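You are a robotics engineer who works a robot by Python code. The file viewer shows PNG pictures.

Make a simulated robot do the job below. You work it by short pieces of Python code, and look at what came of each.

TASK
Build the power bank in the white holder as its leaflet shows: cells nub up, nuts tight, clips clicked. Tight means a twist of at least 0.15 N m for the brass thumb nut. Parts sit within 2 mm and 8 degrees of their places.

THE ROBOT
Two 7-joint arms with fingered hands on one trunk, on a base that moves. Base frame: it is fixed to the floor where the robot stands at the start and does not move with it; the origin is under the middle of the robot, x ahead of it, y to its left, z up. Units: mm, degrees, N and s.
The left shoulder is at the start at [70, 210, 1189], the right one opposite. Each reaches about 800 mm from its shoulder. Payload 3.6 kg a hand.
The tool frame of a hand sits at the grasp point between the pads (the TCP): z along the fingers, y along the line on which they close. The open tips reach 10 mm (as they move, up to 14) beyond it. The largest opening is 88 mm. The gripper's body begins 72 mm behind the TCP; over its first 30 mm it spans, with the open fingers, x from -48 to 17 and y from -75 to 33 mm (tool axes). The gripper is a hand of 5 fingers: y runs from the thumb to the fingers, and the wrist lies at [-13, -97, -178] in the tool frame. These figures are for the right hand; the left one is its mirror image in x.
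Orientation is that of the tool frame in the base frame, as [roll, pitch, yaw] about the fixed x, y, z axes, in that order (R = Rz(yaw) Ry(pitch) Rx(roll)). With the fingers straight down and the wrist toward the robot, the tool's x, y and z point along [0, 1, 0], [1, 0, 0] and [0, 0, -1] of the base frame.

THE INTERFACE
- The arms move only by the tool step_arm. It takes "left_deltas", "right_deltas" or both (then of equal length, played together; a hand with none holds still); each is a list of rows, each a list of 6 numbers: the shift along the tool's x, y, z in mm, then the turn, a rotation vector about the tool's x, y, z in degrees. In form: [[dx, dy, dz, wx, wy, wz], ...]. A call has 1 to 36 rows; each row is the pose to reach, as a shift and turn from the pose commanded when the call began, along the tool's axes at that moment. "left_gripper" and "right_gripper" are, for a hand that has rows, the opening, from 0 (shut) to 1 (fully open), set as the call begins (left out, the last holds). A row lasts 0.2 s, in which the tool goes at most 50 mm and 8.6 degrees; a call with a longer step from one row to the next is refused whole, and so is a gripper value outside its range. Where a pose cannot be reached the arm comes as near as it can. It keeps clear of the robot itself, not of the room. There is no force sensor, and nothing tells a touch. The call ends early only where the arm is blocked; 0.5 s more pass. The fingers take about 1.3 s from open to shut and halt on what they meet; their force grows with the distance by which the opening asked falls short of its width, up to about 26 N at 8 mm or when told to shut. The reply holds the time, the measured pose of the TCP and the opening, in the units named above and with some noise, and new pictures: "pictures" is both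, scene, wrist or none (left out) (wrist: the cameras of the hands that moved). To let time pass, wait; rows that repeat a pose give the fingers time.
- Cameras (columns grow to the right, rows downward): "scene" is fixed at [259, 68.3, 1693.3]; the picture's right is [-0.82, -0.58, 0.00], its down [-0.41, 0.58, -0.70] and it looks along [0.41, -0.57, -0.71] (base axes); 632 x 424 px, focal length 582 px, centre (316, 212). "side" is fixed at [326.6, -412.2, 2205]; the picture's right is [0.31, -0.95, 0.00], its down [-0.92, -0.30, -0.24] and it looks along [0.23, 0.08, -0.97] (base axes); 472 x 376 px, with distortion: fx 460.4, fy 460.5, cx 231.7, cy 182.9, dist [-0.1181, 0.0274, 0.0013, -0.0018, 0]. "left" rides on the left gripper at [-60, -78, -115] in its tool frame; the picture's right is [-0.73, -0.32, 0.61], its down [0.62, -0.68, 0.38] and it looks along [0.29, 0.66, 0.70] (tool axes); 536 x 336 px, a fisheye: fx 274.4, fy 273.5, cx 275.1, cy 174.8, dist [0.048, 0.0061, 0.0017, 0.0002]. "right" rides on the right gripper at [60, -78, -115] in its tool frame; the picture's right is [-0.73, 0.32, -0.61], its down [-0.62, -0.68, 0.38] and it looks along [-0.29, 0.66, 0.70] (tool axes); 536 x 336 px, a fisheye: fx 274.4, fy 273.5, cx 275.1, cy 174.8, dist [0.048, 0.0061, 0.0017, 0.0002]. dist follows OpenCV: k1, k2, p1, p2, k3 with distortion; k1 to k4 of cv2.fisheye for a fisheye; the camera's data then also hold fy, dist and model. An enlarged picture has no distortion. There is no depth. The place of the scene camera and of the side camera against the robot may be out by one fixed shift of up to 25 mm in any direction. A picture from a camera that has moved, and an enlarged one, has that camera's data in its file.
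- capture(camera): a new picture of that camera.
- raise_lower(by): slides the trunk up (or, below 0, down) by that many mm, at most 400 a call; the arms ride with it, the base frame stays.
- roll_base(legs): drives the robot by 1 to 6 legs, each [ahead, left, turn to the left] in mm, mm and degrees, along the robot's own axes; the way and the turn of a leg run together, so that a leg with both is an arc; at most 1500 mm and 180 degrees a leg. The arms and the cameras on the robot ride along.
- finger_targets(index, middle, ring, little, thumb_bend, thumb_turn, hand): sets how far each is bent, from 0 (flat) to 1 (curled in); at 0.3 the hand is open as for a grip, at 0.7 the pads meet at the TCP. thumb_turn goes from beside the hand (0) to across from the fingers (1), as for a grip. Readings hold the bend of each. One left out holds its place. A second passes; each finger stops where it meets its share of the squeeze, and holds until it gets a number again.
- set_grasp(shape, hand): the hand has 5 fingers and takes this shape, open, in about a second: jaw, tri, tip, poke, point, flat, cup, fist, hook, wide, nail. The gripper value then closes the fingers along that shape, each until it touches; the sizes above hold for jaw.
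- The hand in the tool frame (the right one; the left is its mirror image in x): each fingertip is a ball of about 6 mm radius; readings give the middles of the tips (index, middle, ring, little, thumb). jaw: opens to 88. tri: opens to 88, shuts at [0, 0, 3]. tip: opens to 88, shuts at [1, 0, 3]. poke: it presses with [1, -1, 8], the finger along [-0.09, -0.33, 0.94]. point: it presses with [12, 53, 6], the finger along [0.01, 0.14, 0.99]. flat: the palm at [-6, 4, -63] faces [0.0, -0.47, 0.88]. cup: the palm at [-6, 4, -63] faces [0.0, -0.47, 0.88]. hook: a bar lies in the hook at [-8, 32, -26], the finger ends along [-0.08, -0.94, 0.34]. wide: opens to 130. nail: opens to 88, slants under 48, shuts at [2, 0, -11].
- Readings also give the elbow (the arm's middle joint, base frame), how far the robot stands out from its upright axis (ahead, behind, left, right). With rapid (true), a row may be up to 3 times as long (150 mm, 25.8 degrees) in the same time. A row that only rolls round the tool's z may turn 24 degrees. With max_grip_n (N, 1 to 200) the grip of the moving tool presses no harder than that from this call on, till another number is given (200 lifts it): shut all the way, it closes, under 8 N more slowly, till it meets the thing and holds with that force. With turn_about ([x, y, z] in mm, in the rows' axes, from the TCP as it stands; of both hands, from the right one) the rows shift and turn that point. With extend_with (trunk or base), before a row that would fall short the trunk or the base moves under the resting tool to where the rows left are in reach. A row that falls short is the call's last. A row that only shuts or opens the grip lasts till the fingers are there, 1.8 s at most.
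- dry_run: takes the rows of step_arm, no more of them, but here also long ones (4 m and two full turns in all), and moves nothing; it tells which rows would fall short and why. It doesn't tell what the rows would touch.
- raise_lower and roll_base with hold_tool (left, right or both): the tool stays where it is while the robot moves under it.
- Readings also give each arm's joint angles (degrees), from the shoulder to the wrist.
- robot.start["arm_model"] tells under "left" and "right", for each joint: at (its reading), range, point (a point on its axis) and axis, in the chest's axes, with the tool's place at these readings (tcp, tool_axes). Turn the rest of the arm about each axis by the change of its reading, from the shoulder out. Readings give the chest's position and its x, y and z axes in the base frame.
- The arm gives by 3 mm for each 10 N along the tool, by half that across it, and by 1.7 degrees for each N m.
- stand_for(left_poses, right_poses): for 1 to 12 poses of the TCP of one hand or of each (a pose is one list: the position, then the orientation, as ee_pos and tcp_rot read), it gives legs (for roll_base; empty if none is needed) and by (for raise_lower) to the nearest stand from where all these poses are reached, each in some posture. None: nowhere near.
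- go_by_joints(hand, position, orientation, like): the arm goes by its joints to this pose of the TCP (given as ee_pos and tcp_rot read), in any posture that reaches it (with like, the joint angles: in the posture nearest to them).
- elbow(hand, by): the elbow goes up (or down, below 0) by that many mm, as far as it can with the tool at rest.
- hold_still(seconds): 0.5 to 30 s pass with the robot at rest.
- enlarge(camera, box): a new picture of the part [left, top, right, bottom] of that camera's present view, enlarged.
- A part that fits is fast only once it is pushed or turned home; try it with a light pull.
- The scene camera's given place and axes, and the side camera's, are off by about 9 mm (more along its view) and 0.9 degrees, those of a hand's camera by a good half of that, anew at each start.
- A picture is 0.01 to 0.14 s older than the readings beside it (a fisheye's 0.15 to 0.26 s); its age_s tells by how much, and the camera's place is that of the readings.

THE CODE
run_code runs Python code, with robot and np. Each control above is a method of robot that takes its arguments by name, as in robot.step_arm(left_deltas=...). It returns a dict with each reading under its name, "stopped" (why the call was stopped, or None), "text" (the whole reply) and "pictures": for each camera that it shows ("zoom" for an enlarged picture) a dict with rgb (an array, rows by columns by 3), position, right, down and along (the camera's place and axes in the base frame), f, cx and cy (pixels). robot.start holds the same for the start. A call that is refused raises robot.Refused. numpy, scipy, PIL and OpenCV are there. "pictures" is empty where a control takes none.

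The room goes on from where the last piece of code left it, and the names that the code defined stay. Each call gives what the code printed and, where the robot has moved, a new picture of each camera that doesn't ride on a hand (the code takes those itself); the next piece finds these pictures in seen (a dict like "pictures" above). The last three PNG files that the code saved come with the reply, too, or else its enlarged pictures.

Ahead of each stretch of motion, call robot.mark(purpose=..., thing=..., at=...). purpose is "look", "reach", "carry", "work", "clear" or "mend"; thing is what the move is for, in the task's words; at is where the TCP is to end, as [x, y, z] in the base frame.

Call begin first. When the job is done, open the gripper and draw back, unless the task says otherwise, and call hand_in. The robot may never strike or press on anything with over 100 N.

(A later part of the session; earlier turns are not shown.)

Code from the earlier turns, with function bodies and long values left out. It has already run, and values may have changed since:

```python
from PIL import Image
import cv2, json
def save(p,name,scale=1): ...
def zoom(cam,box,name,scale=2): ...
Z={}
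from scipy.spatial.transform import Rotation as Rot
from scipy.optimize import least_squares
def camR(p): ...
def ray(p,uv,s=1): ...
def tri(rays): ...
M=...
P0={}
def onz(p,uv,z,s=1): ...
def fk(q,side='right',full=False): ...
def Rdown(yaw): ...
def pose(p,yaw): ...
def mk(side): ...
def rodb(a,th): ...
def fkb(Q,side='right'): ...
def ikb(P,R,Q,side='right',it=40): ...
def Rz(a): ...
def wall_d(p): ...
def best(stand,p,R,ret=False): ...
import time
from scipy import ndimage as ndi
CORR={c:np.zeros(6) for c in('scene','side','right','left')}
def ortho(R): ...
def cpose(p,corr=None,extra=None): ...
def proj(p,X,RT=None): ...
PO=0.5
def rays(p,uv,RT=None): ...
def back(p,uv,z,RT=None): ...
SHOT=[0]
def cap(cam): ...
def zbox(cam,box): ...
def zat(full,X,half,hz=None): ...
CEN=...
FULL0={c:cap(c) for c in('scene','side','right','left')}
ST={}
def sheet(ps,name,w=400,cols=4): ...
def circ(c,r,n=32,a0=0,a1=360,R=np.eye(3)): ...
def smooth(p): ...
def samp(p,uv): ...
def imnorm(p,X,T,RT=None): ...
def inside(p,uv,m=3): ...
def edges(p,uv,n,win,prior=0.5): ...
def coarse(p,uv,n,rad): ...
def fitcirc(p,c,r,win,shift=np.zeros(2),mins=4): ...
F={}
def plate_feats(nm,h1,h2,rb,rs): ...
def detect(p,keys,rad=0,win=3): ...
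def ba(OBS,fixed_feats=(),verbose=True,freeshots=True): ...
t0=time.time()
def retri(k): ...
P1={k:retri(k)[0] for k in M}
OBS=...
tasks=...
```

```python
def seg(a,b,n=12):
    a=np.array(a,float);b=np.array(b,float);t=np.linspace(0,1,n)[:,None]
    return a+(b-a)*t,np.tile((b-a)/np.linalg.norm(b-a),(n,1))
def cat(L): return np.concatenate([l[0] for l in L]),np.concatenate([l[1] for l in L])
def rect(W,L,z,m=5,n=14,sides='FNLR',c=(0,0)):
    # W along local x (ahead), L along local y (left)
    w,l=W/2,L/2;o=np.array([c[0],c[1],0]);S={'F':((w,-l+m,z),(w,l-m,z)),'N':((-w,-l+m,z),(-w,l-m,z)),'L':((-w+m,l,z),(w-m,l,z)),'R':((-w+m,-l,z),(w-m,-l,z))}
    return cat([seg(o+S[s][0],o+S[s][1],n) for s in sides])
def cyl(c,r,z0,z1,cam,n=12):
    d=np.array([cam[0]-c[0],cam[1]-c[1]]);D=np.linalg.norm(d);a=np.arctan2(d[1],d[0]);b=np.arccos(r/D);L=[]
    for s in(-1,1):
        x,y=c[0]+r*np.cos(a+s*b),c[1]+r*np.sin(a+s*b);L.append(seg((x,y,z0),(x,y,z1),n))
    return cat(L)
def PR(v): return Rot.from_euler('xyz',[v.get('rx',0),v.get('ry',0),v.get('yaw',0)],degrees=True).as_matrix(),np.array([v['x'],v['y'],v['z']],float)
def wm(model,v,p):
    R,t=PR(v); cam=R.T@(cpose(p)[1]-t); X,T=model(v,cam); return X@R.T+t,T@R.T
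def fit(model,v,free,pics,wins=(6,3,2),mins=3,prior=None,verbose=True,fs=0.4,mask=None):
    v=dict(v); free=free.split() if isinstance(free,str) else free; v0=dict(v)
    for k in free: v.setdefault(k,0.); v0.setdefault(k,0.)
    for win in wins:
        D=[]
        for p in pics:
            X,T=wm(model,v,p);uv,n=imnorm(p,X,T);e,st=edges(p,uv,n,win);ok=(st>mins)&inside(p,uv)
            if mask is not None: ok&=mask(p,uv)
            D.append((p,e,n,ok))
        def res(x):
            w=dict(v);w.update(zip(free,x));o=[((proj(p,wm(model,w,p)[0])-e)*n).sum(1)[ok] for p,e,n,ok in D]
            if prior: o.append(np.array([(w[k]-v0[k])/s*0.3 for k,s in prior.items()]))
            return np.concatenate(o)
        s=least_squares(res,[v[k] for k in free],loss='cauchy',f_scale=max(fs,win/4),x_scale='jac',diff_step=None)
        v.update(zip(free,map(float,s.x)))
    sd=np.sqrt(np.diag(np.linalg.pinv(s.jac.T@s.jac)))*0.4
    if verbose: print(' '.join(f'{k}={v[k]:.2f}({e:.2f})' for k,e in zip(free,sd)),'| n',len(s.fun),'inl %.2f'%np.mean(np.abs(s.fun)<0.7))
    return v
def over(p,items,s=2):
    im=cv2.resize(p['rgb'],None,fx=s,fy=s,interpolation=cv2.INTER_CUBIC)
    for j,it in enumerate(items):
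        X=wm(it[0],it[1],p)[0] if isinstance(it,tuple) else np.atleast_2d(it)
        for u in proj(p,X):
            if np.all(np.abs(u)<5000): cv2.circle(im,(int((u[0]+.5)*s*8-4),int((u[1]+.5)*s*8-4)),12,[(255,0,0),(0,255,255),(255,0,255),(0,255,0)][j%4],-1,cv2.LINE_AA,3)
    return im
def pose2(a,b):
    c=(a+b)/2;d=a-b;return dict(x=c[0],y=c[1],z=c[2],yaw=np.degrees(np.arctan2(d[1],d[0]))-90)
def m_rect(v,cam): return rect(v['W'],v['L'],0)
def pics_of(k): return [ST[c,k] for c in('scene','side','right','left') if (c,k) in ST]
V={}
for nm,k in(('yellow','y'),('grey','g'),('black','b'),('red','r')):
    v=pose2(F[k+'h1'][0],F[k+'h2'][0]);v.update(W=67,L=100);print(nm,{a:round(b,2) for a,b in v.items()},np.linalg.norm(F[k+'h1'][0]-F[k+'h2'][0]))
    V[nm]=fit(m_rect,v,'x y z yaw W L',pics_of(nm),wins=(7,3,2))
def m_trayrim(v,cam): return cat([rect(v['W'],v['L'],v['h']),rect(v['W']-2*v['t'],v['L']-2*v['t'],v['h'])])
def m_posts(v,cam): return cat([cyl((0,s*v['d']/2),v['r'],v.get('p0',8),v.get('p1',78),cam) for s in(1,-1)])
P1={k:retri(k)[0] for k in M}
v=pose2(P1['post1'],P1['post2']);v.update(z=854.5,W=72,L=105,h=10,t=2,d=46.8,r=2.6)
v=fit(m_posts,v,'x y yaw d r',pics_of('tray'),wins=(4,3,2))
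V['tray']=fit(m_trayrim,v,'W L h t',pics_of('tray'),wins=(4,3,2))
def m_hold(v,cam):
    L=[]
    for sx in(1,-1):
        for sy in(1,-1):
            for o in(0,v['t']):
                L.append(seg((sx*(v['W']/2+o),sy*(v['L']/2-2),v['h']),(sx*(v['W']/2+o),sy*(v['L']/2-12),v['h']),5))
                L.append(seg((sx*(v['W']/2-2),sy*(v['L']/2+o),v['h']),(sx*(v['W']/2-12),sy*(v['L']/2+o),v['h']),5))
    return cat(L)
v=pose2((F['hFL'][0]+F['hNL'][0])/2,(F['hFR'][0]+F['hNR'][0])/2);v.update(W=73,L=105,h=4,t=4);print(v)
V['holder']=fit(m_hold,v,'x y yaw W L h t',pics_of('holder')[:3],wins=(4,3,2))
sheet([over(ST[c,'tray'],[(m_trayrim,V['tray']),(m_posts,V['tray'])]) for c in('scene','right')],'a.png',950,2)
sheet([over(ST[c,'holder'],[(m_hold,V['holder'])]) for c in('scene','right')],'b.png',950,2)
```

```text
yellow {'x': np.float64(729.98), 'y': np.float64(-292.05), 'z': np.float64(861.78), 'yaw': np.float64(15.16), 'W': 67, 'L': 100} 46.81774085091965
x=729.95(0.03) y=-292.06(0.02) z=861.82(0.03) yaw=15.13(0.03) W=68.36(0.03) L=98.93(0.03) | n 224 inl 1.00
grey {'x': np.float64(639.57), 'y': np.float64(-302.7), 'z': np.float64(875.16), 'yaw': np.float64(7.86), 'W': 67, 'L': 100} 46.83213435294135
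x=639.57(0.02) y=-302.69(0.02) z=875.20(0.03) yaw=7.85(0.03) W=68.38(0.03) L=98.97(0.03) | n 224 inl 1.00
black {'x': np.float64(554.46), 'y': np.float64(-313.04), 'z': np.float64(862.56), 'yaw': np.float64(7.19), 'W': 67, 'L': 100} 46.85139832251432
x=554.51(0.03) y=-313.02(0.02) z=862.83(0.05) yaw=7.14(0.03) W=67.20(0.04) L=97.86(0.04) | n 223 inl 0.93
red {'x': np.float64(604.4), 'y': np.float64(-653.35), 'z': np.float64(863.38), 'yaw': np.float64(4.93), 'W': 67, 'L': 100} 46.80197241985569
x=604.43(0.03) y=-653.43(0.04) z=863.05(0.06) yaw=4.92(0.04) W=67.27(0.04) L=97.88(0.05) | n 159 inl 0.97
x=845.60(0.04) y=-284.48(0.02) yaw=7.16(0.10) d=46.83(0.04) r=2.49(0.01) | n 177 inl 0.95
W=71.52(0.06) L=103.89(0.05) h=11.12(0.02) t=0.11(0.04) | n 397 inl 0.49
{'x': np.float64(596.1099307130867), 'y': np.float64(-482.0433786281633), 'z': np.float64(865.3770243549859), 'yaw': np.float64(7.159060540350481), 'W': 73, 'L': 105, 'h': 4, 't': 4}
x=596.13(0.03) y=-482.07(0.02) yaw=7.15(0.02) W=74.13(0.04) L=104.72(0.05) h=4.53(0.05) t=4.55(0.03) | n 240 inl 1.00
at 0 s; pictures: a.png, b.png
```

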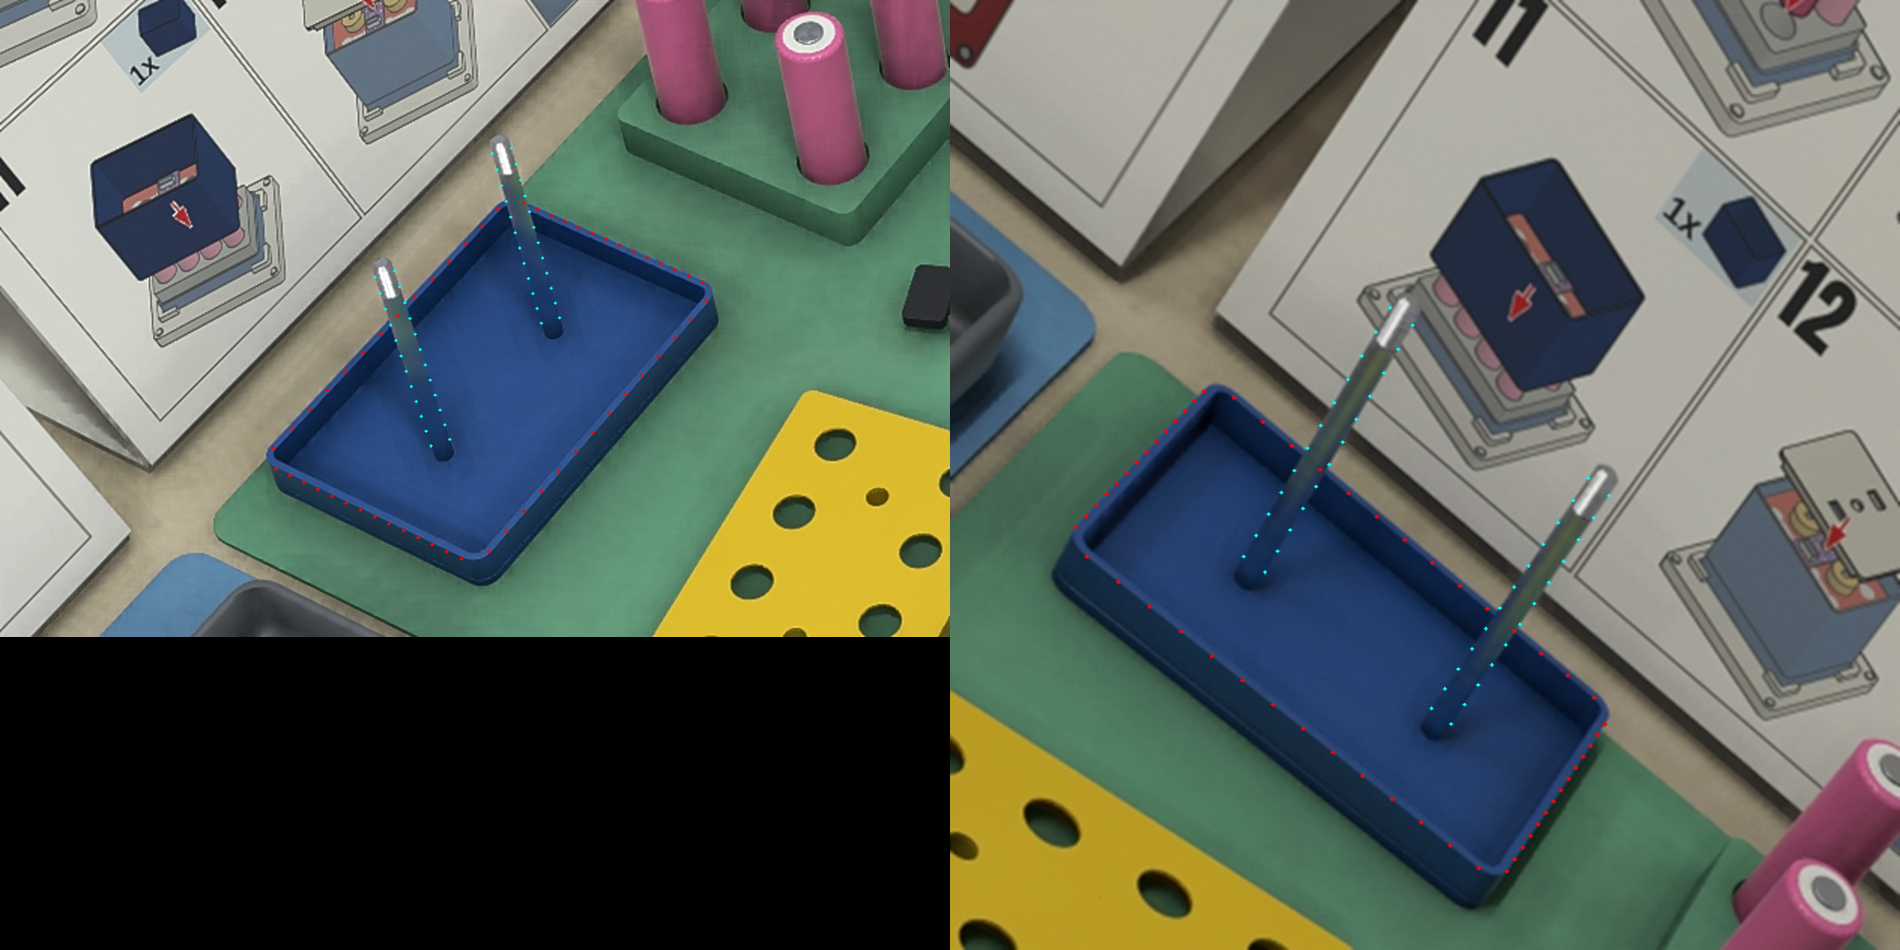

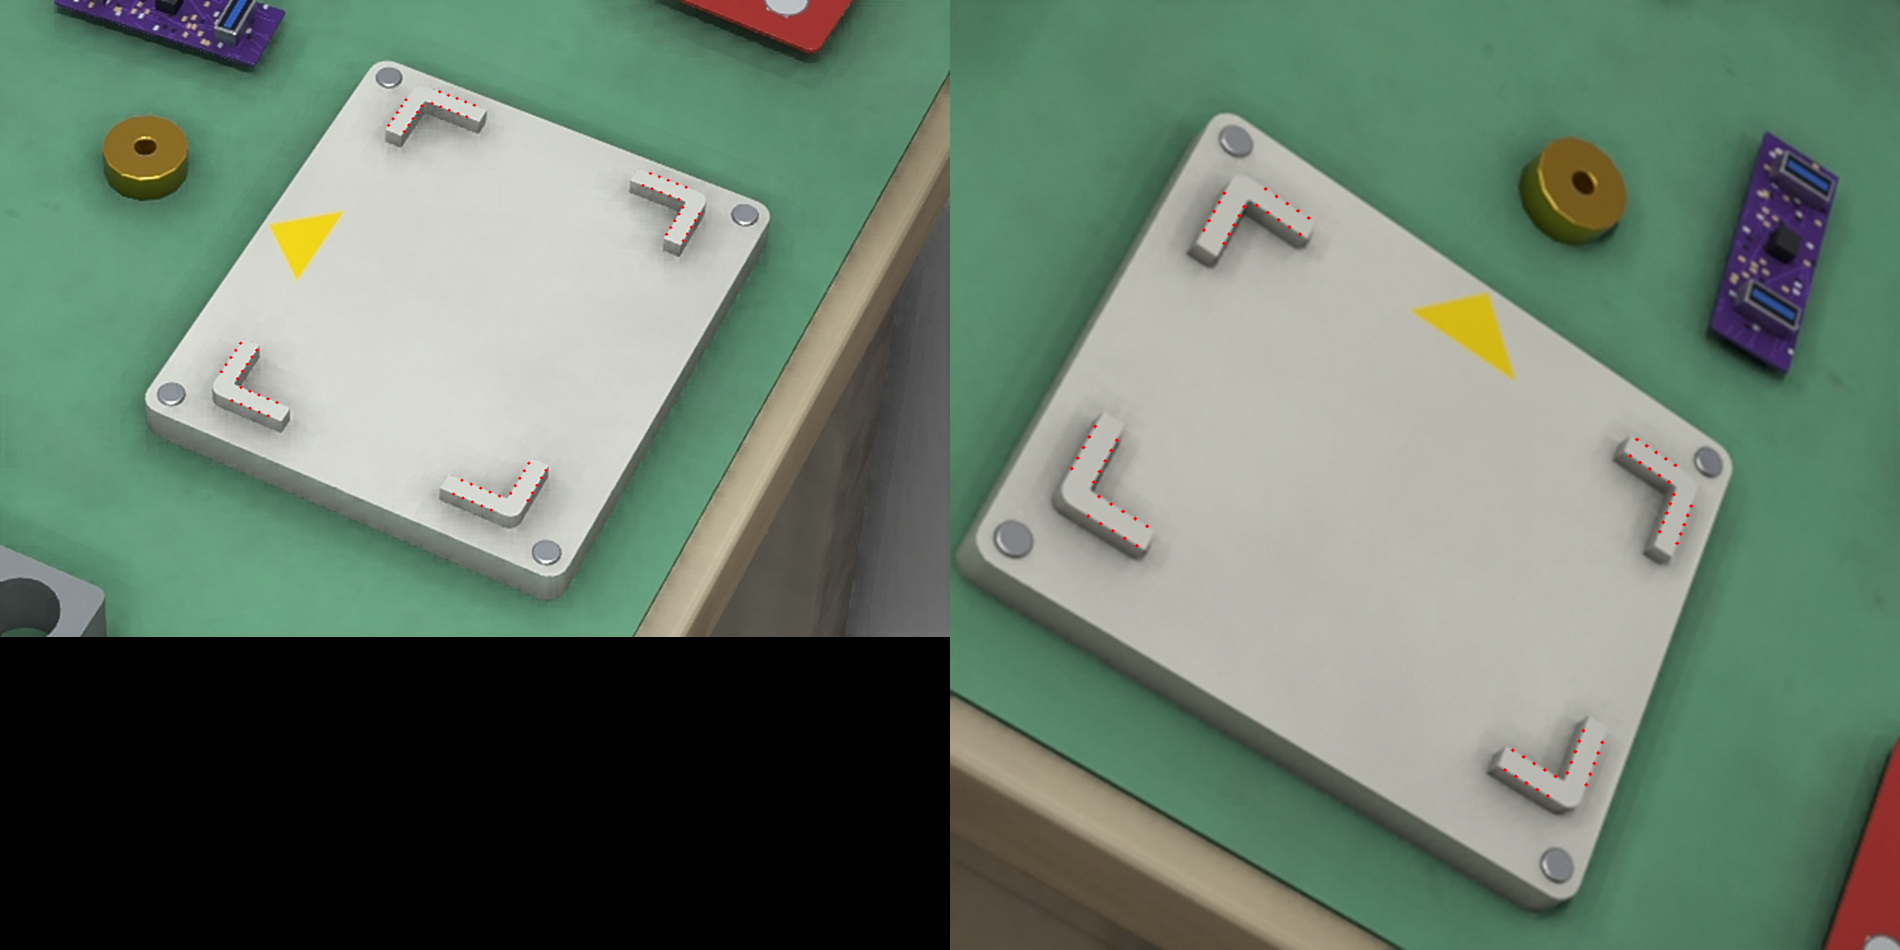

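```python
st=(230,-115,12,1320);print([int(best(st,p,Rdown(y))) for p,y in tasks.values()])
v=dict(V['tray']);v.update(W=73.4,L=104,h=12,t=2.0)
V['tray']=fit(m_trayrim,v,'W L h t',pics_of('tray'),wins=(2,1.5,1.5))
LAST={}
def upd(r,show=True):
    LAST.clear();LAST.update(r);SHOT[0]+=1
    if show: print('t',r['time'],'stop',r['stopped'],'pos',r['right_ee_pos'],'rot',r['right_tcp_rot'],'open',r['right_opening'],'q',r['right_joint angles'],'elbow',r['right_elbow'],'chest z',r['chest position'][2])
    return r
def calshot(keys,cam='right',half=72):
    f=cap(cam);out=[];n=0
    for k in keys:
        try: p=zat(f,CEN[k],90 if k=='holder' else half,15)
        except Exception as e: p=None
        if p is None: continue
        d=np.linalg.norm(CEN[k]-p['position'])
        o,sh=detect(p,[q for q in F if q not in GONE],rad=4*p['f']/d,win=3);out+=o;print(k,sh,len(o),end='; ');ST[cam+str(SHOT[0]),k]=p
    print();return f,out
GONE=set()
for k in CEN: CEN[k]=CEN[k]+np.array([-6,7,-14])
robot.mark(purpose='reach',thing='blue base tray',at=[846,-284,1000])
r=upd(robot.raise_lower(by=130))
robot.hold_still(seconds=0.5) if False else None
time.sleep(0.3)
f,o=calshot(['holder','yellow','grey','black','red','cellsL','cellsR']);OBS+=o
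r=upd(robot.roll_base(legs=[[224,-128,12]]));print(r['text'])
time.sleep(0.3)
f,o=calshot(['holder','yellow','grey','black','red','cellsL','cellsR']);OBS+=o
save(f,'a.png',2)
```

```text
[30, 9, 17, 29, 13, 55, 48, -1, 28, 49, 54, 16, 11]
W=73.18(0.04) L=103.80(0.03) h=11.94(0.02) t=2.02(0.02) | n 437 inl 1.00
t 2.3 stop None pos [348.3, -449.9, 1340.5] rot [-179.8, -0.1, 90.0] open 87.5 q [57.8, 115.5, -29.1, 115.6, 109.4, -74.7, 12.0] elbow [-15.1, -495.2, 1403.4] chest z 1317.4
holder [-3.41  5.59] 5; yellow [-3.05  5.95] 18; grey [-2.52  6.48] 23; black [-1.93  5.57] 15; red [-4.98  5.52] 9; cellsL [ 1.83 10.83] 0; cellsR [-7.   0.5] 0; 
t 5.0 stop None pos [673.6, -471.1, 1342.4] rot [180.0, -0.1, 102.0] open 87.5 q [57.9, 115.5, -29.1, 115.6, 109.4, -74.8, 12.0] elbow [321.6, -589.6, 1403.3] chest z 1318.2
time: 5.0
left_ee_pos: [666.5, -18.8, 1258.3]
left_tcp_rot: [-180.0, -0.1, 102.1]
left_opening: 87.4
left_shape: jaw
left_bend: [0.3, 0.3, 0.3, 0.3, 0.3, 0.97]
left_fingertips: [[-5.0, 48.9, 1.8], [9.5, 50.3, 3.0], [22.9, 50.6, -0.5], [36.2, 48.2, -15.5], [0.1, -49.5, 1.5]]
left_joint angles: [128.8, 20.7, -104.5, 118.8, 84.7, -77.1, 98.5]
left_elbow: [476.5, 245.7, 1500.4]
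right_ee_pos: [673.6, -471.1, 1342.4]
right_tcp_rot: [180.0, -0.1, 102.0]
right_opening: 87.5
right_shape: jaw
right_bend: [0.3, 0.3, 0.3, 0.3, 0.3, 0.97]
right_fingertips: [[5.0, 49.2, 2.4], [-9.2, 49.6, 3.0], [-23.2, 49.6, 0.0], [-35.7, 47.7, -15.9], [-0.1, -49.7, 0.5]]
right_joint angles: [57.9, 115.5, -29.1, 115.6, 109.4, -74.8, 12.0]
right_elbow: [321.6, -589.6, 1403.3]
trunk travel left (down, up): [-854.0, 86.0]
robot x, y, heading: [239.8, -106.1, 11.8]
stands out: [498.0, 267.0, 352.0, 563.0]
chest position: [241.9, -105.0, 1318.2]
chest axes: [[0.9781, 0.2083, -0.0007], [-0.2083, 0.9781, 0.0011], [0.0009, -0.0009, 1.0]]
holder [-3.  6.] 0; yellow [-9.01  8.99] 0; grey [-6.86  6.64] 0; black [-2.54  6.46] 0; cellsL [-12.45  13.05] 0; cellsR [-13.21  13.79] 0;
at 5 s; pictures: scene, side, a.png
```

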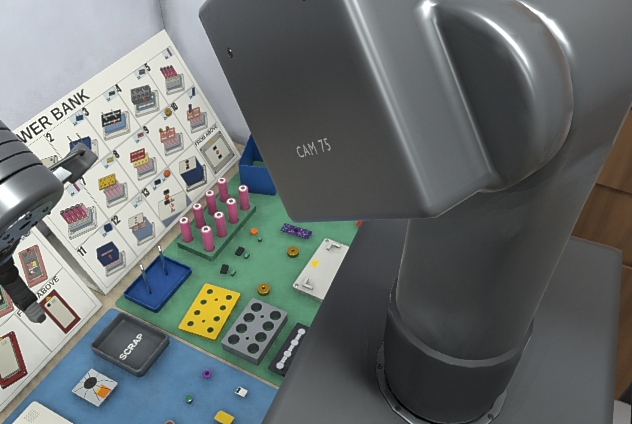

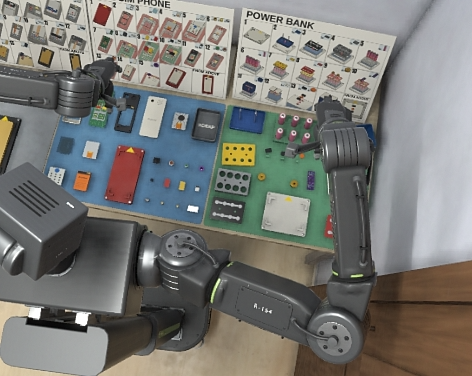

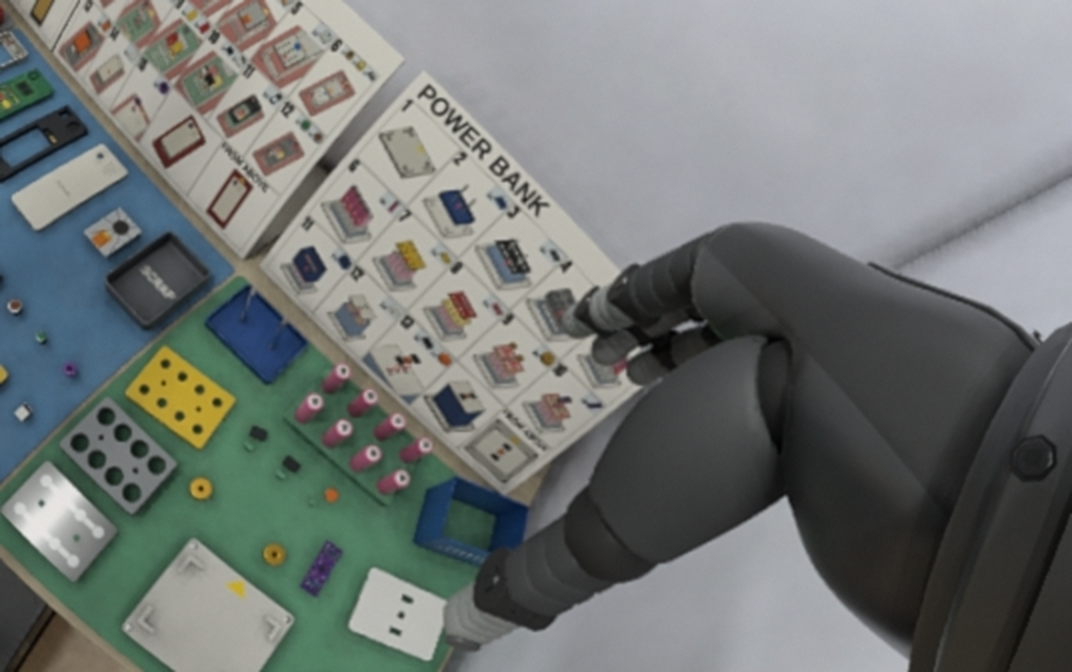

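```python
o2=[]
for k in ['holder','yellow','grey','black','cellsL','cellsR']:
    p=ST['right2',k];d=np.linalg.norm(CEN[k]-p['position'])
    o,sh=detect(p,list(F),rad=20*p['f']/d,win=5);o2+=o;print(k,sh*d/p['f'],len(o),p['f'])
sheet([over(ST['right2',k],[np.array([F[q][0] for q in F])]) for k in('holder','grey','yellow','cellsL')],'a.png',600,2)
```

```text
holder [-9.99  8.02] 7 889.2
yellow [-10.68   5.31] 12 1414.7
grey [-12.13   6.25] 18 1024.8
black [-14.58   7.08] 14 839.0
cellsL [-6.02  7.48] 0 1858.9
cellsR [-5.92  7.7 ] 0 1996.1
at 5 s; pictures: a.png
```

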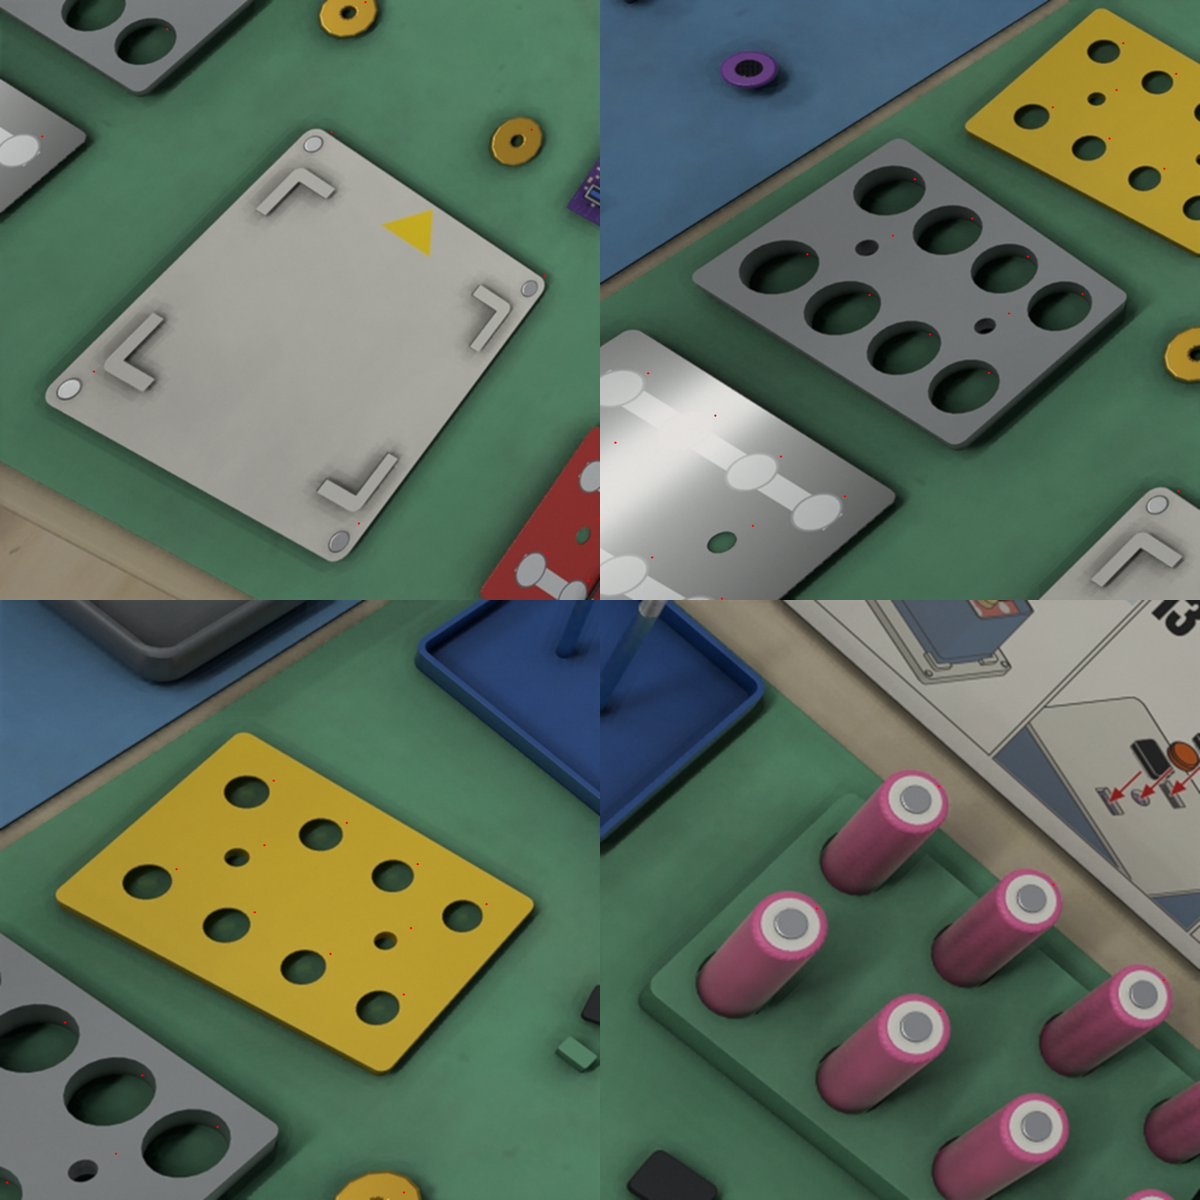

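```python
f=cap('right');p=zat(f,CEN['holder'],90,15);o,sh=detect(p,list(F),rad=25,win=5);print(sh,f['position'],f['age_s'])
print([(a[1],a[2]) for a in o]);print([(a[1],a[2]) for a in o2[:7]])
import copy
BK=(copy.deepcopy(CORR),copy.deepcopy(F))
OBS2=OBS+o2
EX=ba(OBS2)
print(np.linalg.norm(F['gh1'][0]-F['gh2'][0]),np.linalg.norm(F['cF1'][0]-F['cF4'][0])/3,F['hFL'][0],F['hNR'][0],F['yh1'][0],F['rh2'][0])
```

```text
[-14.5  11. ] [ 583.3 -428.2 1457. ] 0.201
[('gN4', array([129.94,  36.37])), ('rh1', array([520.4 , 477.83])), ('rN1', array([473.81, 508.36])), ('hFR', array([472.45, 257.37])), ('hNR', array([302.55, 483.52])), ('nut1', array([310.87,  10.76])), ('nut2', array([461.47, 125.39]))]
[('gN4', array([129.94,  36.37])), ('rh1', array([520.39, 477.85])), ('rN1', array([473.82, 508.37])), ('hFR', array([472.42, 257.35])), ('hNR', array([302.61, 483.52])), ('nut1', array([310.86,  10.75])), ('nut2', array([461.48, 125.4 ]))]
rms px 0.08483156095078616
scene [0.21 0.33 0.54] [ 3.35 19.01  7.54] +- [0.13 0.14 0.12] [2.32 2.45 2.73]
side [ 0.44 -0.04  0.36] [-10.11  15.95  14.85] +- [0.11 0.16 0.14] [3.49 3.01 3.55]
right [ 0.14  0.12 -0.09] [-1.37  0.37 -1.88] +- [0.14 0.13 0.14] [2.25 2.2  3.13]
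left [-0.02 -0.31 -0.03] [ 1.75 -4.87 -3.1 ] +- [0.15 0.17 0.16] [2.14 1.9  2.91]
('left', 0) [-0.   -0.03 -0.  ] [ 0.02 -0.07 -0.02]
('right', 0) [-0.03 -0.05  0.01] [ 0.3  -0.25  0.01]
('right', 1) [ 0.07 -0.    0.01] [-0.24  0.26 -0.35]
('right', 2) [-0.03  0.07 -0.03] [-0.08 -0.01  0.33]
45.86107627439642 39.85663681114748 [ 633.36 -415.16  876.62] [ 548.82 -542.21  876.28] [ 716.44 -270.55  873.58] [ 601.07 -669.39  874.37]
at 5 s; pictures: 102_zoom.png
```

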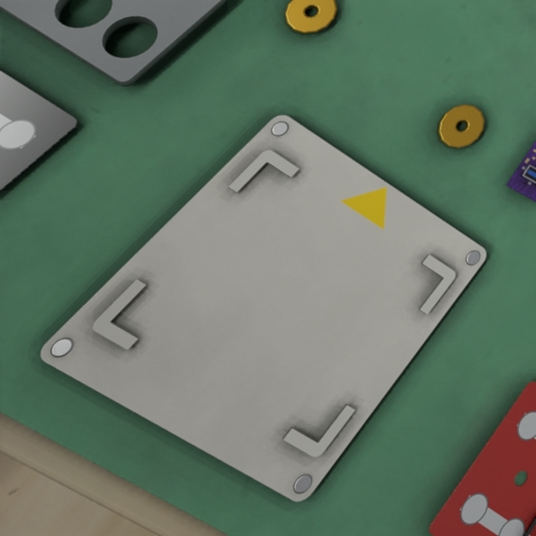

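```python
GRP={}   # shot -> stand index
def ba(OBS,verbose=True):
    cnt={}
    for o in OBS: cnt.setdefault(o[1],set()).add((o[0]['cam'],o[0]['shot'] if o[0]['cam'] in('right','left') else 0))
    keys=sorted(k for k in cnt if len(cnt[k])>1); cams=['scene','side','right','left']
    pics={id(o[0]):o[0] for o in OBS}; shots=sorted({(p['cam'],p['shot']) for p in pics.values() if p['cam'] in('right','left')})
    ki={k:i for i,k in enumerate(keys)}
    grp={}
    for o in OBS:
        if o[1] in ki: grp.setdefault(id(o[0]),[]).append(o)
    G=[(pics[i],np.array([ki[o[1]] for o in g]),np.array([o[2] for o in g])) for i,g in grp.items()]
    ns=len(shots)
    x0=np.r_[np.concatenate([CORR[c] for c in cams]),np.zeros(6*ns),np.concatenate([F[k][0] for k in keys])]
    sig={'scene':np.r_[[0.012]*3,15,15,20],'side':np.r_[[0.012]*3,15,15,20],'right':np.r_[[0.005]*3,3,3,4],'left':np.r_[[0.005]*3,3,3,4]}
    ss=np.array([np.r_[[0.002]*3,[0.35]*3]*(3 if s[1]<2 else 1) for s in shots])
    def res(x):
        C=x[:24].reshape(4,6);E=x[24:24+6*ns].reshape(-1,6);X=x[24+6*ns:].reshape(-1,3);out=[];cache={}
        for p,ix,uv in G:
            key=(p['cam'],p['shot'] if p['cam'] in('right','left') else 0)
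            if key not in cache: cache[key]=cpose(p,C[cams.index(p['cam'])],E[shots.index(key)] if p['cam'] in('right','left') else np.zeros(6))
            out.append(((proj(p,X[ix],cache[key])-uv)/0.3).ravel())
        r=np.concatenate(out); r=np.sign(r)*np.sqrt(4*np.log1p(r**2/4))
        pri=[(np.linalg.norm(X[ki['gF1']]-X[ki['gF4']])-69)/0.1,(np.linalg.norm(X[ki['cN1']]-X[ki['cN4']])-120)/0.2,(X[ki['bh1']][2]-X[ki['rh2']][2]+0.6)/0.6,(X[ki['hNL']][2]-X[ki['hFL']][2])/0.1,(X[ki['hNL']][2]-X[ki['hNR']][2])/0.1]
        return np.r_[r,pri,np.concatenate([C[j]/sig[c] for j,c in enumerate(cams)]),(E/ss).ravel()]
    s=least_squares(res,x0,x_scale='jac',max_nfev=40);x=s.x
    for j,c in enumerate(cams): CORR[c]=x[6*j:6*j+6]
    E=x[24:24+6*ns].reshape(-1,6);EXd=dict(zip(shots,E))
    for p in list(pics.values())+list(ST.values()):
        if (p['cam'],p['shot']) in EXd: p['extra']=EXd[p['cam'],p['shot']]
    for k,X in zip(keys,x[24+6*ns:].reshape(-1,3)): F[k][0]=X
    sd=np.sqrt(np.diag(np.linalg.pinv(s.jac.T@s.jac)))
    if verbose:
        print('rms px',np.sqrt(np.mean(s.fun[:-29-6*ns]**2))*0.3,'pri',s.fun[-29-6*ns:-24-6*ns])
        for j,c in enumerate(cams): print(c,np.degrees(CORR[c][:3]),CORR[c][3:],'+-',np.degrees(sd[6*j:6*j+3]),sd[6*j+3:6*j+6])
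        for sname,e in zip(shots,E): print(sname,np.degrees(e[:3]),e[3:])
        print('holder',(F['hFL'][0]+F['hNR'][0])/2)
    return EXd
OBS=OBS2;EX=ba(OBS)
def refit_tray(pics):
    global P1
    P1={k:retri(k)[0] for k in M}
    v=pose2(P1['post1'],P1['post2']);v.update(z=v['z']-81,W=71.9,L=102,h=11.7,t=2,d=46,r=2.45,p1=76)
    v=fit(m_posts,v,'x y yaw r',pics,wins=(4,3,2))
    v=fit(m_trayrim,v,'z',pics,wins=(3,2))
    return fit(m_trayrim,v,'x y z yaw W L t',pics,wins=(2,1.5))
V['tray']=refit_tray(pics_of('tray'));print(P1['post1'],P1['post2'],P1['matFL'])
# ---- motion helpers
from scipy.spatial.transform import Slerp
def meas(side='right'): return Rot.from_euler('xyz',LAST[side+'_tcp_rot'],degrees=True).as_matrix(),np.array(LAST[side+'_ee_pos'],float)
CMD={'right':meas(),'left':meas('left')}
def plan(wps,start,blend=25,w=7.5,ease=True):
    # wps: (pos, R or None, speed mm/row)
    P=[np.array(start[1],float)];Rs=[start[0]];sp=[]
    for p,R,v in wps: P.append(np.array(p,float));Rs.append(Rs[-1] if R is None else R);sp.append(v)
    n=len(sp);u=np.linspace(0,n,n*200+1);i=np.minimum(u.astype(int),n-1);fr=u-i;P=np.array(P)
    X=P[i]+(P[i+1]-P[i])*fr[:,None];L=np.linalg.norm(np.diff(P,axis=0),axis=1)
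    for k in range(1,n):
        if min(L[k-1],L[k])<1e-6: continue
        b=min(blend,0.45*L[k-1],0.45*L[k]);a0=k-b/L[k-1];a1=k+b/L[k]
        A=P[k]+(P[k-1]-P[k])*b/L[k-1];B=P[k]+(P[k+1]-P[k])*b/L[k];m=(u>a0)&(u<a1)
        t=np.where(u[m]<k,0.5*(u[m]-a0)/(k-a0),0.5+0.5*(u[m]-k)/(a1-k))[:,None];X[m]=(1-t)**2*A+2*t*(1-t)*P[k]+t**2*B
    RR=Slerp(np.arange(n+1),Rot.from_matrix(np.array(Rs)))(u)
    dp=np.linalg.norm(np.diff(X,axis=0),axis=1);da=np.degrees((RR[:-1].inv()*RR[1:]).magnitude())
    s=np.r_[0,np.cumsum(np.maximum(dp/np.array(sp)[i[:-1]],da/w)+1e-9)];T=s[-1]
    N=int(np.ceil(T))+(1 if ease and T>1.5 else 0);N=max(N,1)
    wt=np.ones(N)
    if ease and N>2: wt[0]=wt[-1]=0.5
    tt=np.cumsum(wt)/wt.sum()*T;uu=np.interp(tt,s,u);uu[-1]=n
    Xs=np.stack([np.interp(uu,u,X[:,k]) for k in range(3)],1);Rr=Slerp(np.arange(n+1),Rot.from_matrix(np.array(Rs)))(uu).as_matrix()
    return list(zip(Rr,Xs))
def torows(poses,start):
    R0,t0=start;return [[*map(float,R0.T@(t-t0)),*map(float,np.degrees(Rot.from_matrix(R0.T@R).as_rotvec()))] for R,t in poses]
def err(side='right'):
    R,t=meas(side);return t-CMD[side][1],np.degrees(Rot.from_matrix(R@CMD[side][0].T).as_rotvec())
def play(poses,grip=None,side='right',show=True,**kw):
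    for a in range(0,len(poses),36):
        ch=poses[a:a+36];args={side+'_deltas':torows(ch,CMD[side])}
        if grip is not None and a==0: args[side+'_gripper']=float(grip)
        r=robot.step_arm(**args,**kw);upd(r,show);CMD[side]=ch[-1]
        if show: print('   off cmd',*err(side))
        if r['stopped']: print('STOPPED',r['text'][:400]);return r
    return r
def go(wps,grip=None,side='right',blend=25,hold=0,show=True,w=7.5,**kw):
    ps=plan(wps,CMD[side],blend,w);return play(ps+[ps[-1]]*hold,grip,side,show,**kw)
def dry(wps,side='right'):
    r=robot.dry_run(**{side+'_deltas':torows(plan(wps,CMD[side])[:36],CMD[side])});print(r['text'])
dry([([760,-350,1130],Rdown(55),45),([830,-285,1020],Rdown(97.2),45),([838,-285,940],None,30),([838,-285,990],None,30),([591,-479,990],None,45)])
```

```text
rms px 0.08431780882121527 pri [-0.14 -0.17 -0.27 -0.13  0.22]
scene [0.17 0.4  0.47] [ 2.16 18.78  6.74] +- [0.08 0.13 0.12] [2.29 2.25 2.48]
side [ 0.36 -0.03  0.35] [-9.63 14.16 13.08] +- [0.11 0.1  0.15] [2.82 2.99 2.78]
right [ 0.05  0.12 -0.14] [-0.94  0.21 -0.7 ] +- [0.15 0.14 0.14] [2.16 2.15 2.73]
left [-0.04 -0.11 -0.01] [ 1.63 -4.12 -2.16] +- [0.23 0.22 0.23] [2.15 2.06 2.63]
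('left', 0) [-0.05 -0.16 -0.02] [ 0.2  -0.51 -0.15]
('right', 0) [-0.02 -0.1   0.01] [ 0.24  0.1  -0.72]
('right', 1) [ 0.09 -0.03  0.  ] [-0.39  0.46 -1.29]
('right', 2) [-0.    0.03 -0.02] [ 0.   -0.06  0.22]
holder [ 591.53 -479.6   874.46]
x=836.75(0.04) y=-285.68(0.02) yaw=7.13(0.08) r=2.45(0.01) | n 178 inl 0.93
z=864.42(0.02) | n 438 inl 0.98
x=836.76(0.03) y=-285.67(0.01) z=864.42(0.03) yaw=7.11(0.03) W=72.05(0.04) L=101.98(0.03) t=1.98(0.02) | n 438 inl 0.99
[ 833.56 -262.93  945.22] [ 839.11 -308.43  945.2 ] [ 867.52 -213.68  864.08]
every row is in reach
right fingertips at the last pose, as now bent (base frame): [[579.0, -431.0, 988.0], [592.0, -428.0, 987.0], [606.0, -426.0, 990.0], [619.0, -426.0, 1006.0], [596.0, -528.0, 989.0]]
at 5 s; pictures: scene, side
```

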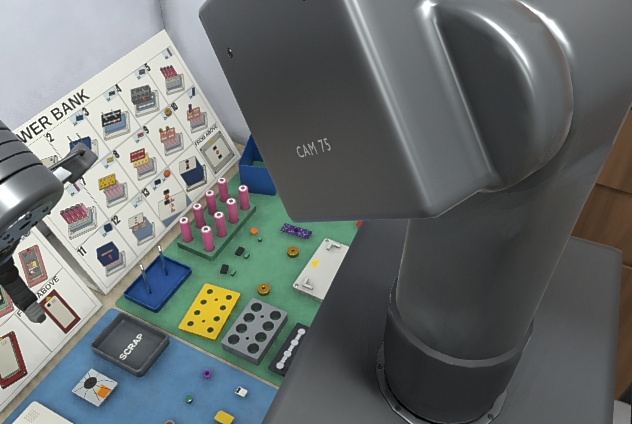

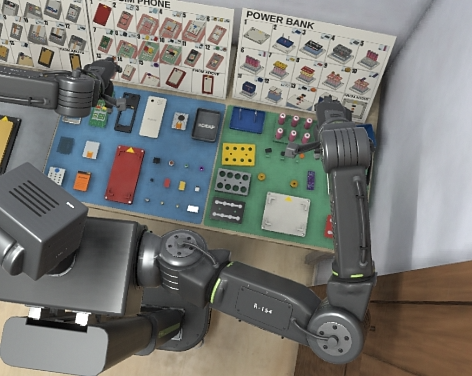

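```python
def recen():
    CEN.update(holder=(F['hFL'][0]+F['hNR'][0])/2,cellsL=(F['cF1'][0]+F['cN2'][0])/2,cellsR=(F['cF3'][0]+F['cN4'][0])/2,nuts=(F['nut1'][0]+F['nut2'][0])/2,lid=F['lid'][0],board=P1['chip'],caps=(P1['cap1']+P1['btn'])/2)
    for nm,k in(('yellow','y'),('grey','g'),('black','b'),('red','r')): CEN[nm]=(F[k+'h1'][0]+F[k+'h2'][0])/2
recen()
for k in F:
    F[k][1]={'g':9.25,'y':5.3,'b':5.6,'r':5.45,'c':7.0,'h':3.6}.get(k[0],F[k][1]) if k[1]!='h' else 2.85
robot.mark(purpose='reach',thing='blue base tray',at=[837,-286,938])
go([([730,-370,1100],Rdown(45),48)])
time.sleep(0.3)
f,o=calshot(['holder','yellow','grey','black','cellsL','cellsR','nuts','lid']);OBS+=o
save(f,'a.png',2)
EX=ba(OBS)
```

```text
t 7.6 stop None pos [731.7, -367.8, 1098.8] rot [-179.9, 0.2, 134.9] open 87.8 q [46.2, 95.5, -56.6, 119.3, 94.8, -42.6, -11.0] elbow [426.4, -596.2, 1335.0] chest z 1318.3
   off cmd [ 1.7  2.2 -1.2] [-0.21 -0.07 -0.1 ]
holder [-2.25  0.75] 15; yellow [-3.22  2.78] 12; grey [-2.4  2.1] 18; black [-3.05  1.45] 12; cellsL [2.79 7.29] 0; cellsR [-1.75 -6.25] 0; nuts [-2.7  1.8] 6; 
rms px 0.08999927047364874 pri [-0.05 -0.03 -0.29  0.06  0.08]
scene [0.2  0.43 0.49] [ 1.91 18.98  6.88] +- [0.08 0.12 0.12] [1.37 1.95 1.93]
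side [ 0.32 -0.01  0.38] [-9.7  13.37 12.75] +- [0.1  0.1  0.15] [2.07 2.24 2.6 ]
right [ 0.07  0.19 -0.19] [-0.81  0.19 -0.82] +- [0.13 0.12 0.13] [1.66 1.35 2.06]
left [-0.02 -0.1  -0.01] [ 1.8  -4.24 -1.97] +- [0.23 0.22 0.23] [1.8  1.49 2.04]
('left', 0) [-0.03 -0.15 -0.01] [ 0.22 -0.52 -0.14]
('right', 0) [-0.08 -0.15  0.07] [ 0.2   0.2  -0.66]
('right', 1) [ 0.04 -0.07  0.07] [-0.45  0.46 -1.27]
('right', 2) [-0.06 -0.    0.02] [-0.04 -0.03  0.27]
('right', 3) [ 0.08  0.05 -0.07] [ 0.05 -0.04 -0.06]
holder [ 591.54 -480.14  874.33]
at 8 s; pictures: scene, side, a.png
```

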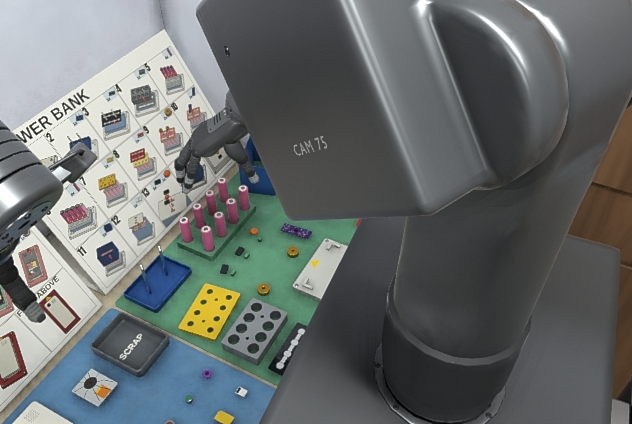

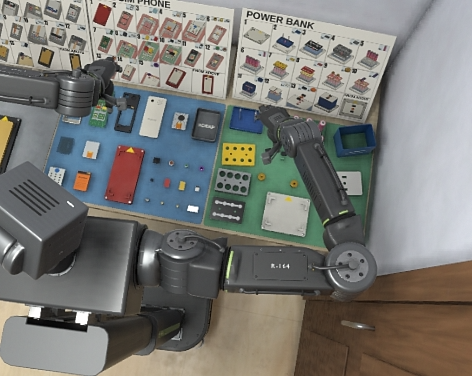

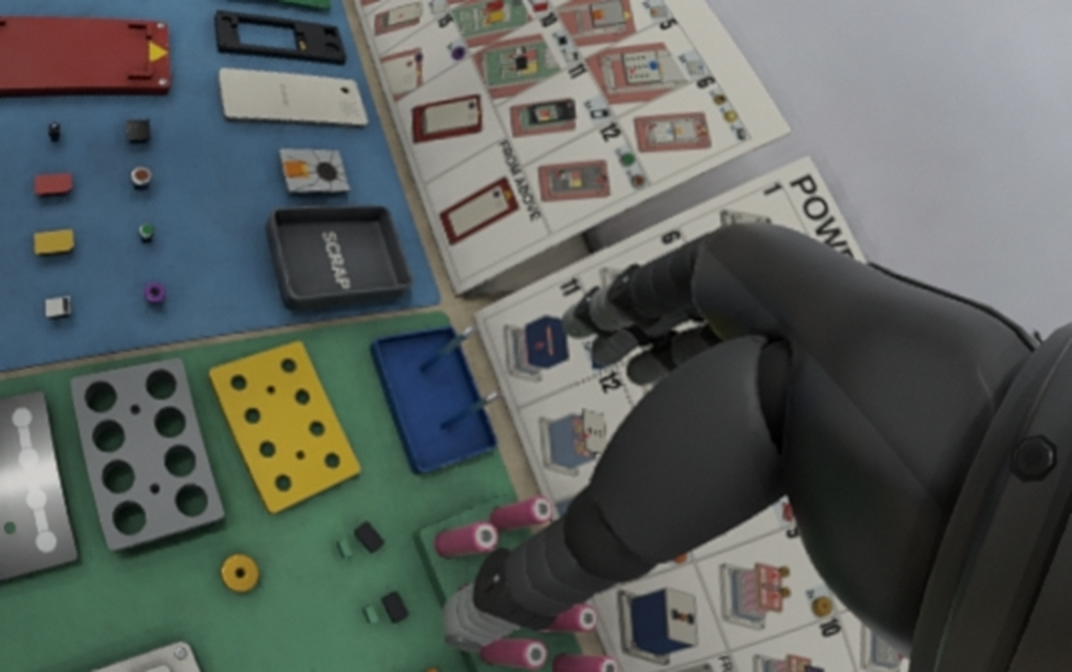

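```python
V['tray']=refit_tray(pics_of('tray'))
t=V['tray'];Rg=Rdown(t['yaw']+92.5);tc=np.array([t['x'],t['y'],0])+Rg[:,0]*1.1
print(tc)
go([([tc[0]-6,tc[1]-4,1005],Rg,45),([tc[0]-1,tc[1]-1.5,966],Rg,25)],grip=0.78)
time.sleep(0.3)
CEN['tray']=np.array([t['x'],t['y'],905])
f,o=calshot(['yellow','grey','black']);OBS+=o
EX=ba(OBS)
pt=zat(f,CEN['tray'],70,55);pt['extra']=EX['right',SHOT[0]];ST['right4','tray']=pt
def tips(side='right',RT=None):
    R,t=meas(side) if RT is None else RT; return np.array(LAST[side+'_fingertips'])@R.T+t
def ball(p,c,r=6,n=24):
    t=cpose(p)[1];d=(c-t)/np.linalg.norm(c-t);a=np.cross(d,[0.1,0.2,1]);a/=np.linalg.norm(a);b=np.cross(d,a);an=np.linspace(0,2*np.pi,n,endpoint=False)
    return c+r*(np.cos(an)[:,None]*a+np.sin(an)[:,None]*b)
def tipov(p,side='right'): return np.concatenate([ball(p,c) for c in tips(side)])
print(LAST['right_fingertips'])
pf=zat(f,meas()[1]-[0,0,10],55,20);pf['extra']=pt['extra']
fs=cap('scene');ps=zat(fs,meas()[1]-[0,0,10],60,30)
save(over(pf,[tipov(pf),(m_posts,V['tray']),(m_trayrim,V['tray'])]),'a.png');save(over(ps,[tipov(ps),(m_posts,V['tray'])]),'b.png');save(f,'c.png',2)
```

```text
x=836.87(0.04) y=-286.31(0.02) yaw=7.09(0.08) r=2.46(0.01) | n 178 inl 0.94
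z=864.34(0.02) | n 438 inl 0.98
x=836.88(0.03) y=-286.31(0.01) z=864.34(0.03) yaw=7.08(0.03) W=72.06(0.04) L=102.00(0.03) t=1.98(0.02) | n 438 inl 0.99
[ 835.79 -286.49   -0.  ]
t 10.1 stop None pos [833.9, -287.1, 965.5] rot [180.0, -0.1, -170.4] open 69.5 q [58.1, 48.8, -67.2, 61.9, 110.6, -73.0, -86.5] elbow [588.5, -461.1, 1210.0] chest z 1319.2
   off cmd [-0.89  0.89 -0.5 ] [-0.02  0.1   0.02]
yellow [-5.27  5.23] 14; grey [-6.42  5.58] 15; black [-8.7  7.8] 10; 
rms px 0.0985618785365757 pri [ 1.04  0.88 -0.26  0.34 -0.05]
scene [0.16 0.48 0.47] [ 1.3  18.24  6.86] +- [0.07 0.1  0.1 ] [1.27 1.9  1.83]
side [ 0.26 -0.02  0.41] [-8.35 12.11 11.56] +- [0.08 0.09 0.13] [1.91 1.92 2.53]
right [ 0.06  0.16 -0.17] [ 0.15  0.77 -0.23] +- [0.11 0.1  0.11] [1.54 1.04 1.79]
left [-0.03 -0.08  0.01] [ 2.14 -4.59 -1.54] +- [0.22 0.22 0.22] [1.74 1.36 1.94]
('left', 0) [-0.05 -0.12  0.01] [ 0.26 -0.56 -0.11]
('right', 0) [-0.13 -0.15  0.05] [-0.08  0.08 -0.74]
('right', 1) [-0.02 -0.07  0.05] [-0.54  0.16 -1.42]
('right', 2) [-0.1   0.01  0.01] [-0.11 -0.06  0.5 ]
('right', 3) [ 0.03  0.02 -0.07] [-0.39  0.42  0.21]
('right', 4) [0.09 0.02 0.02] [ 0.56 -0.38 -0.47]
holder [ 591.84 -481.38  872.99]
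[[4.8, 40.6, 3.4], [-9.8, 41.2, 3.2], [-23.6, 41.3, 0.5], [-36.3, 41.3, -11.9], [-0.3, -40.8, 3.5]]
at 10 s; pictures: scene, side, a.png, b.png, c.png
```

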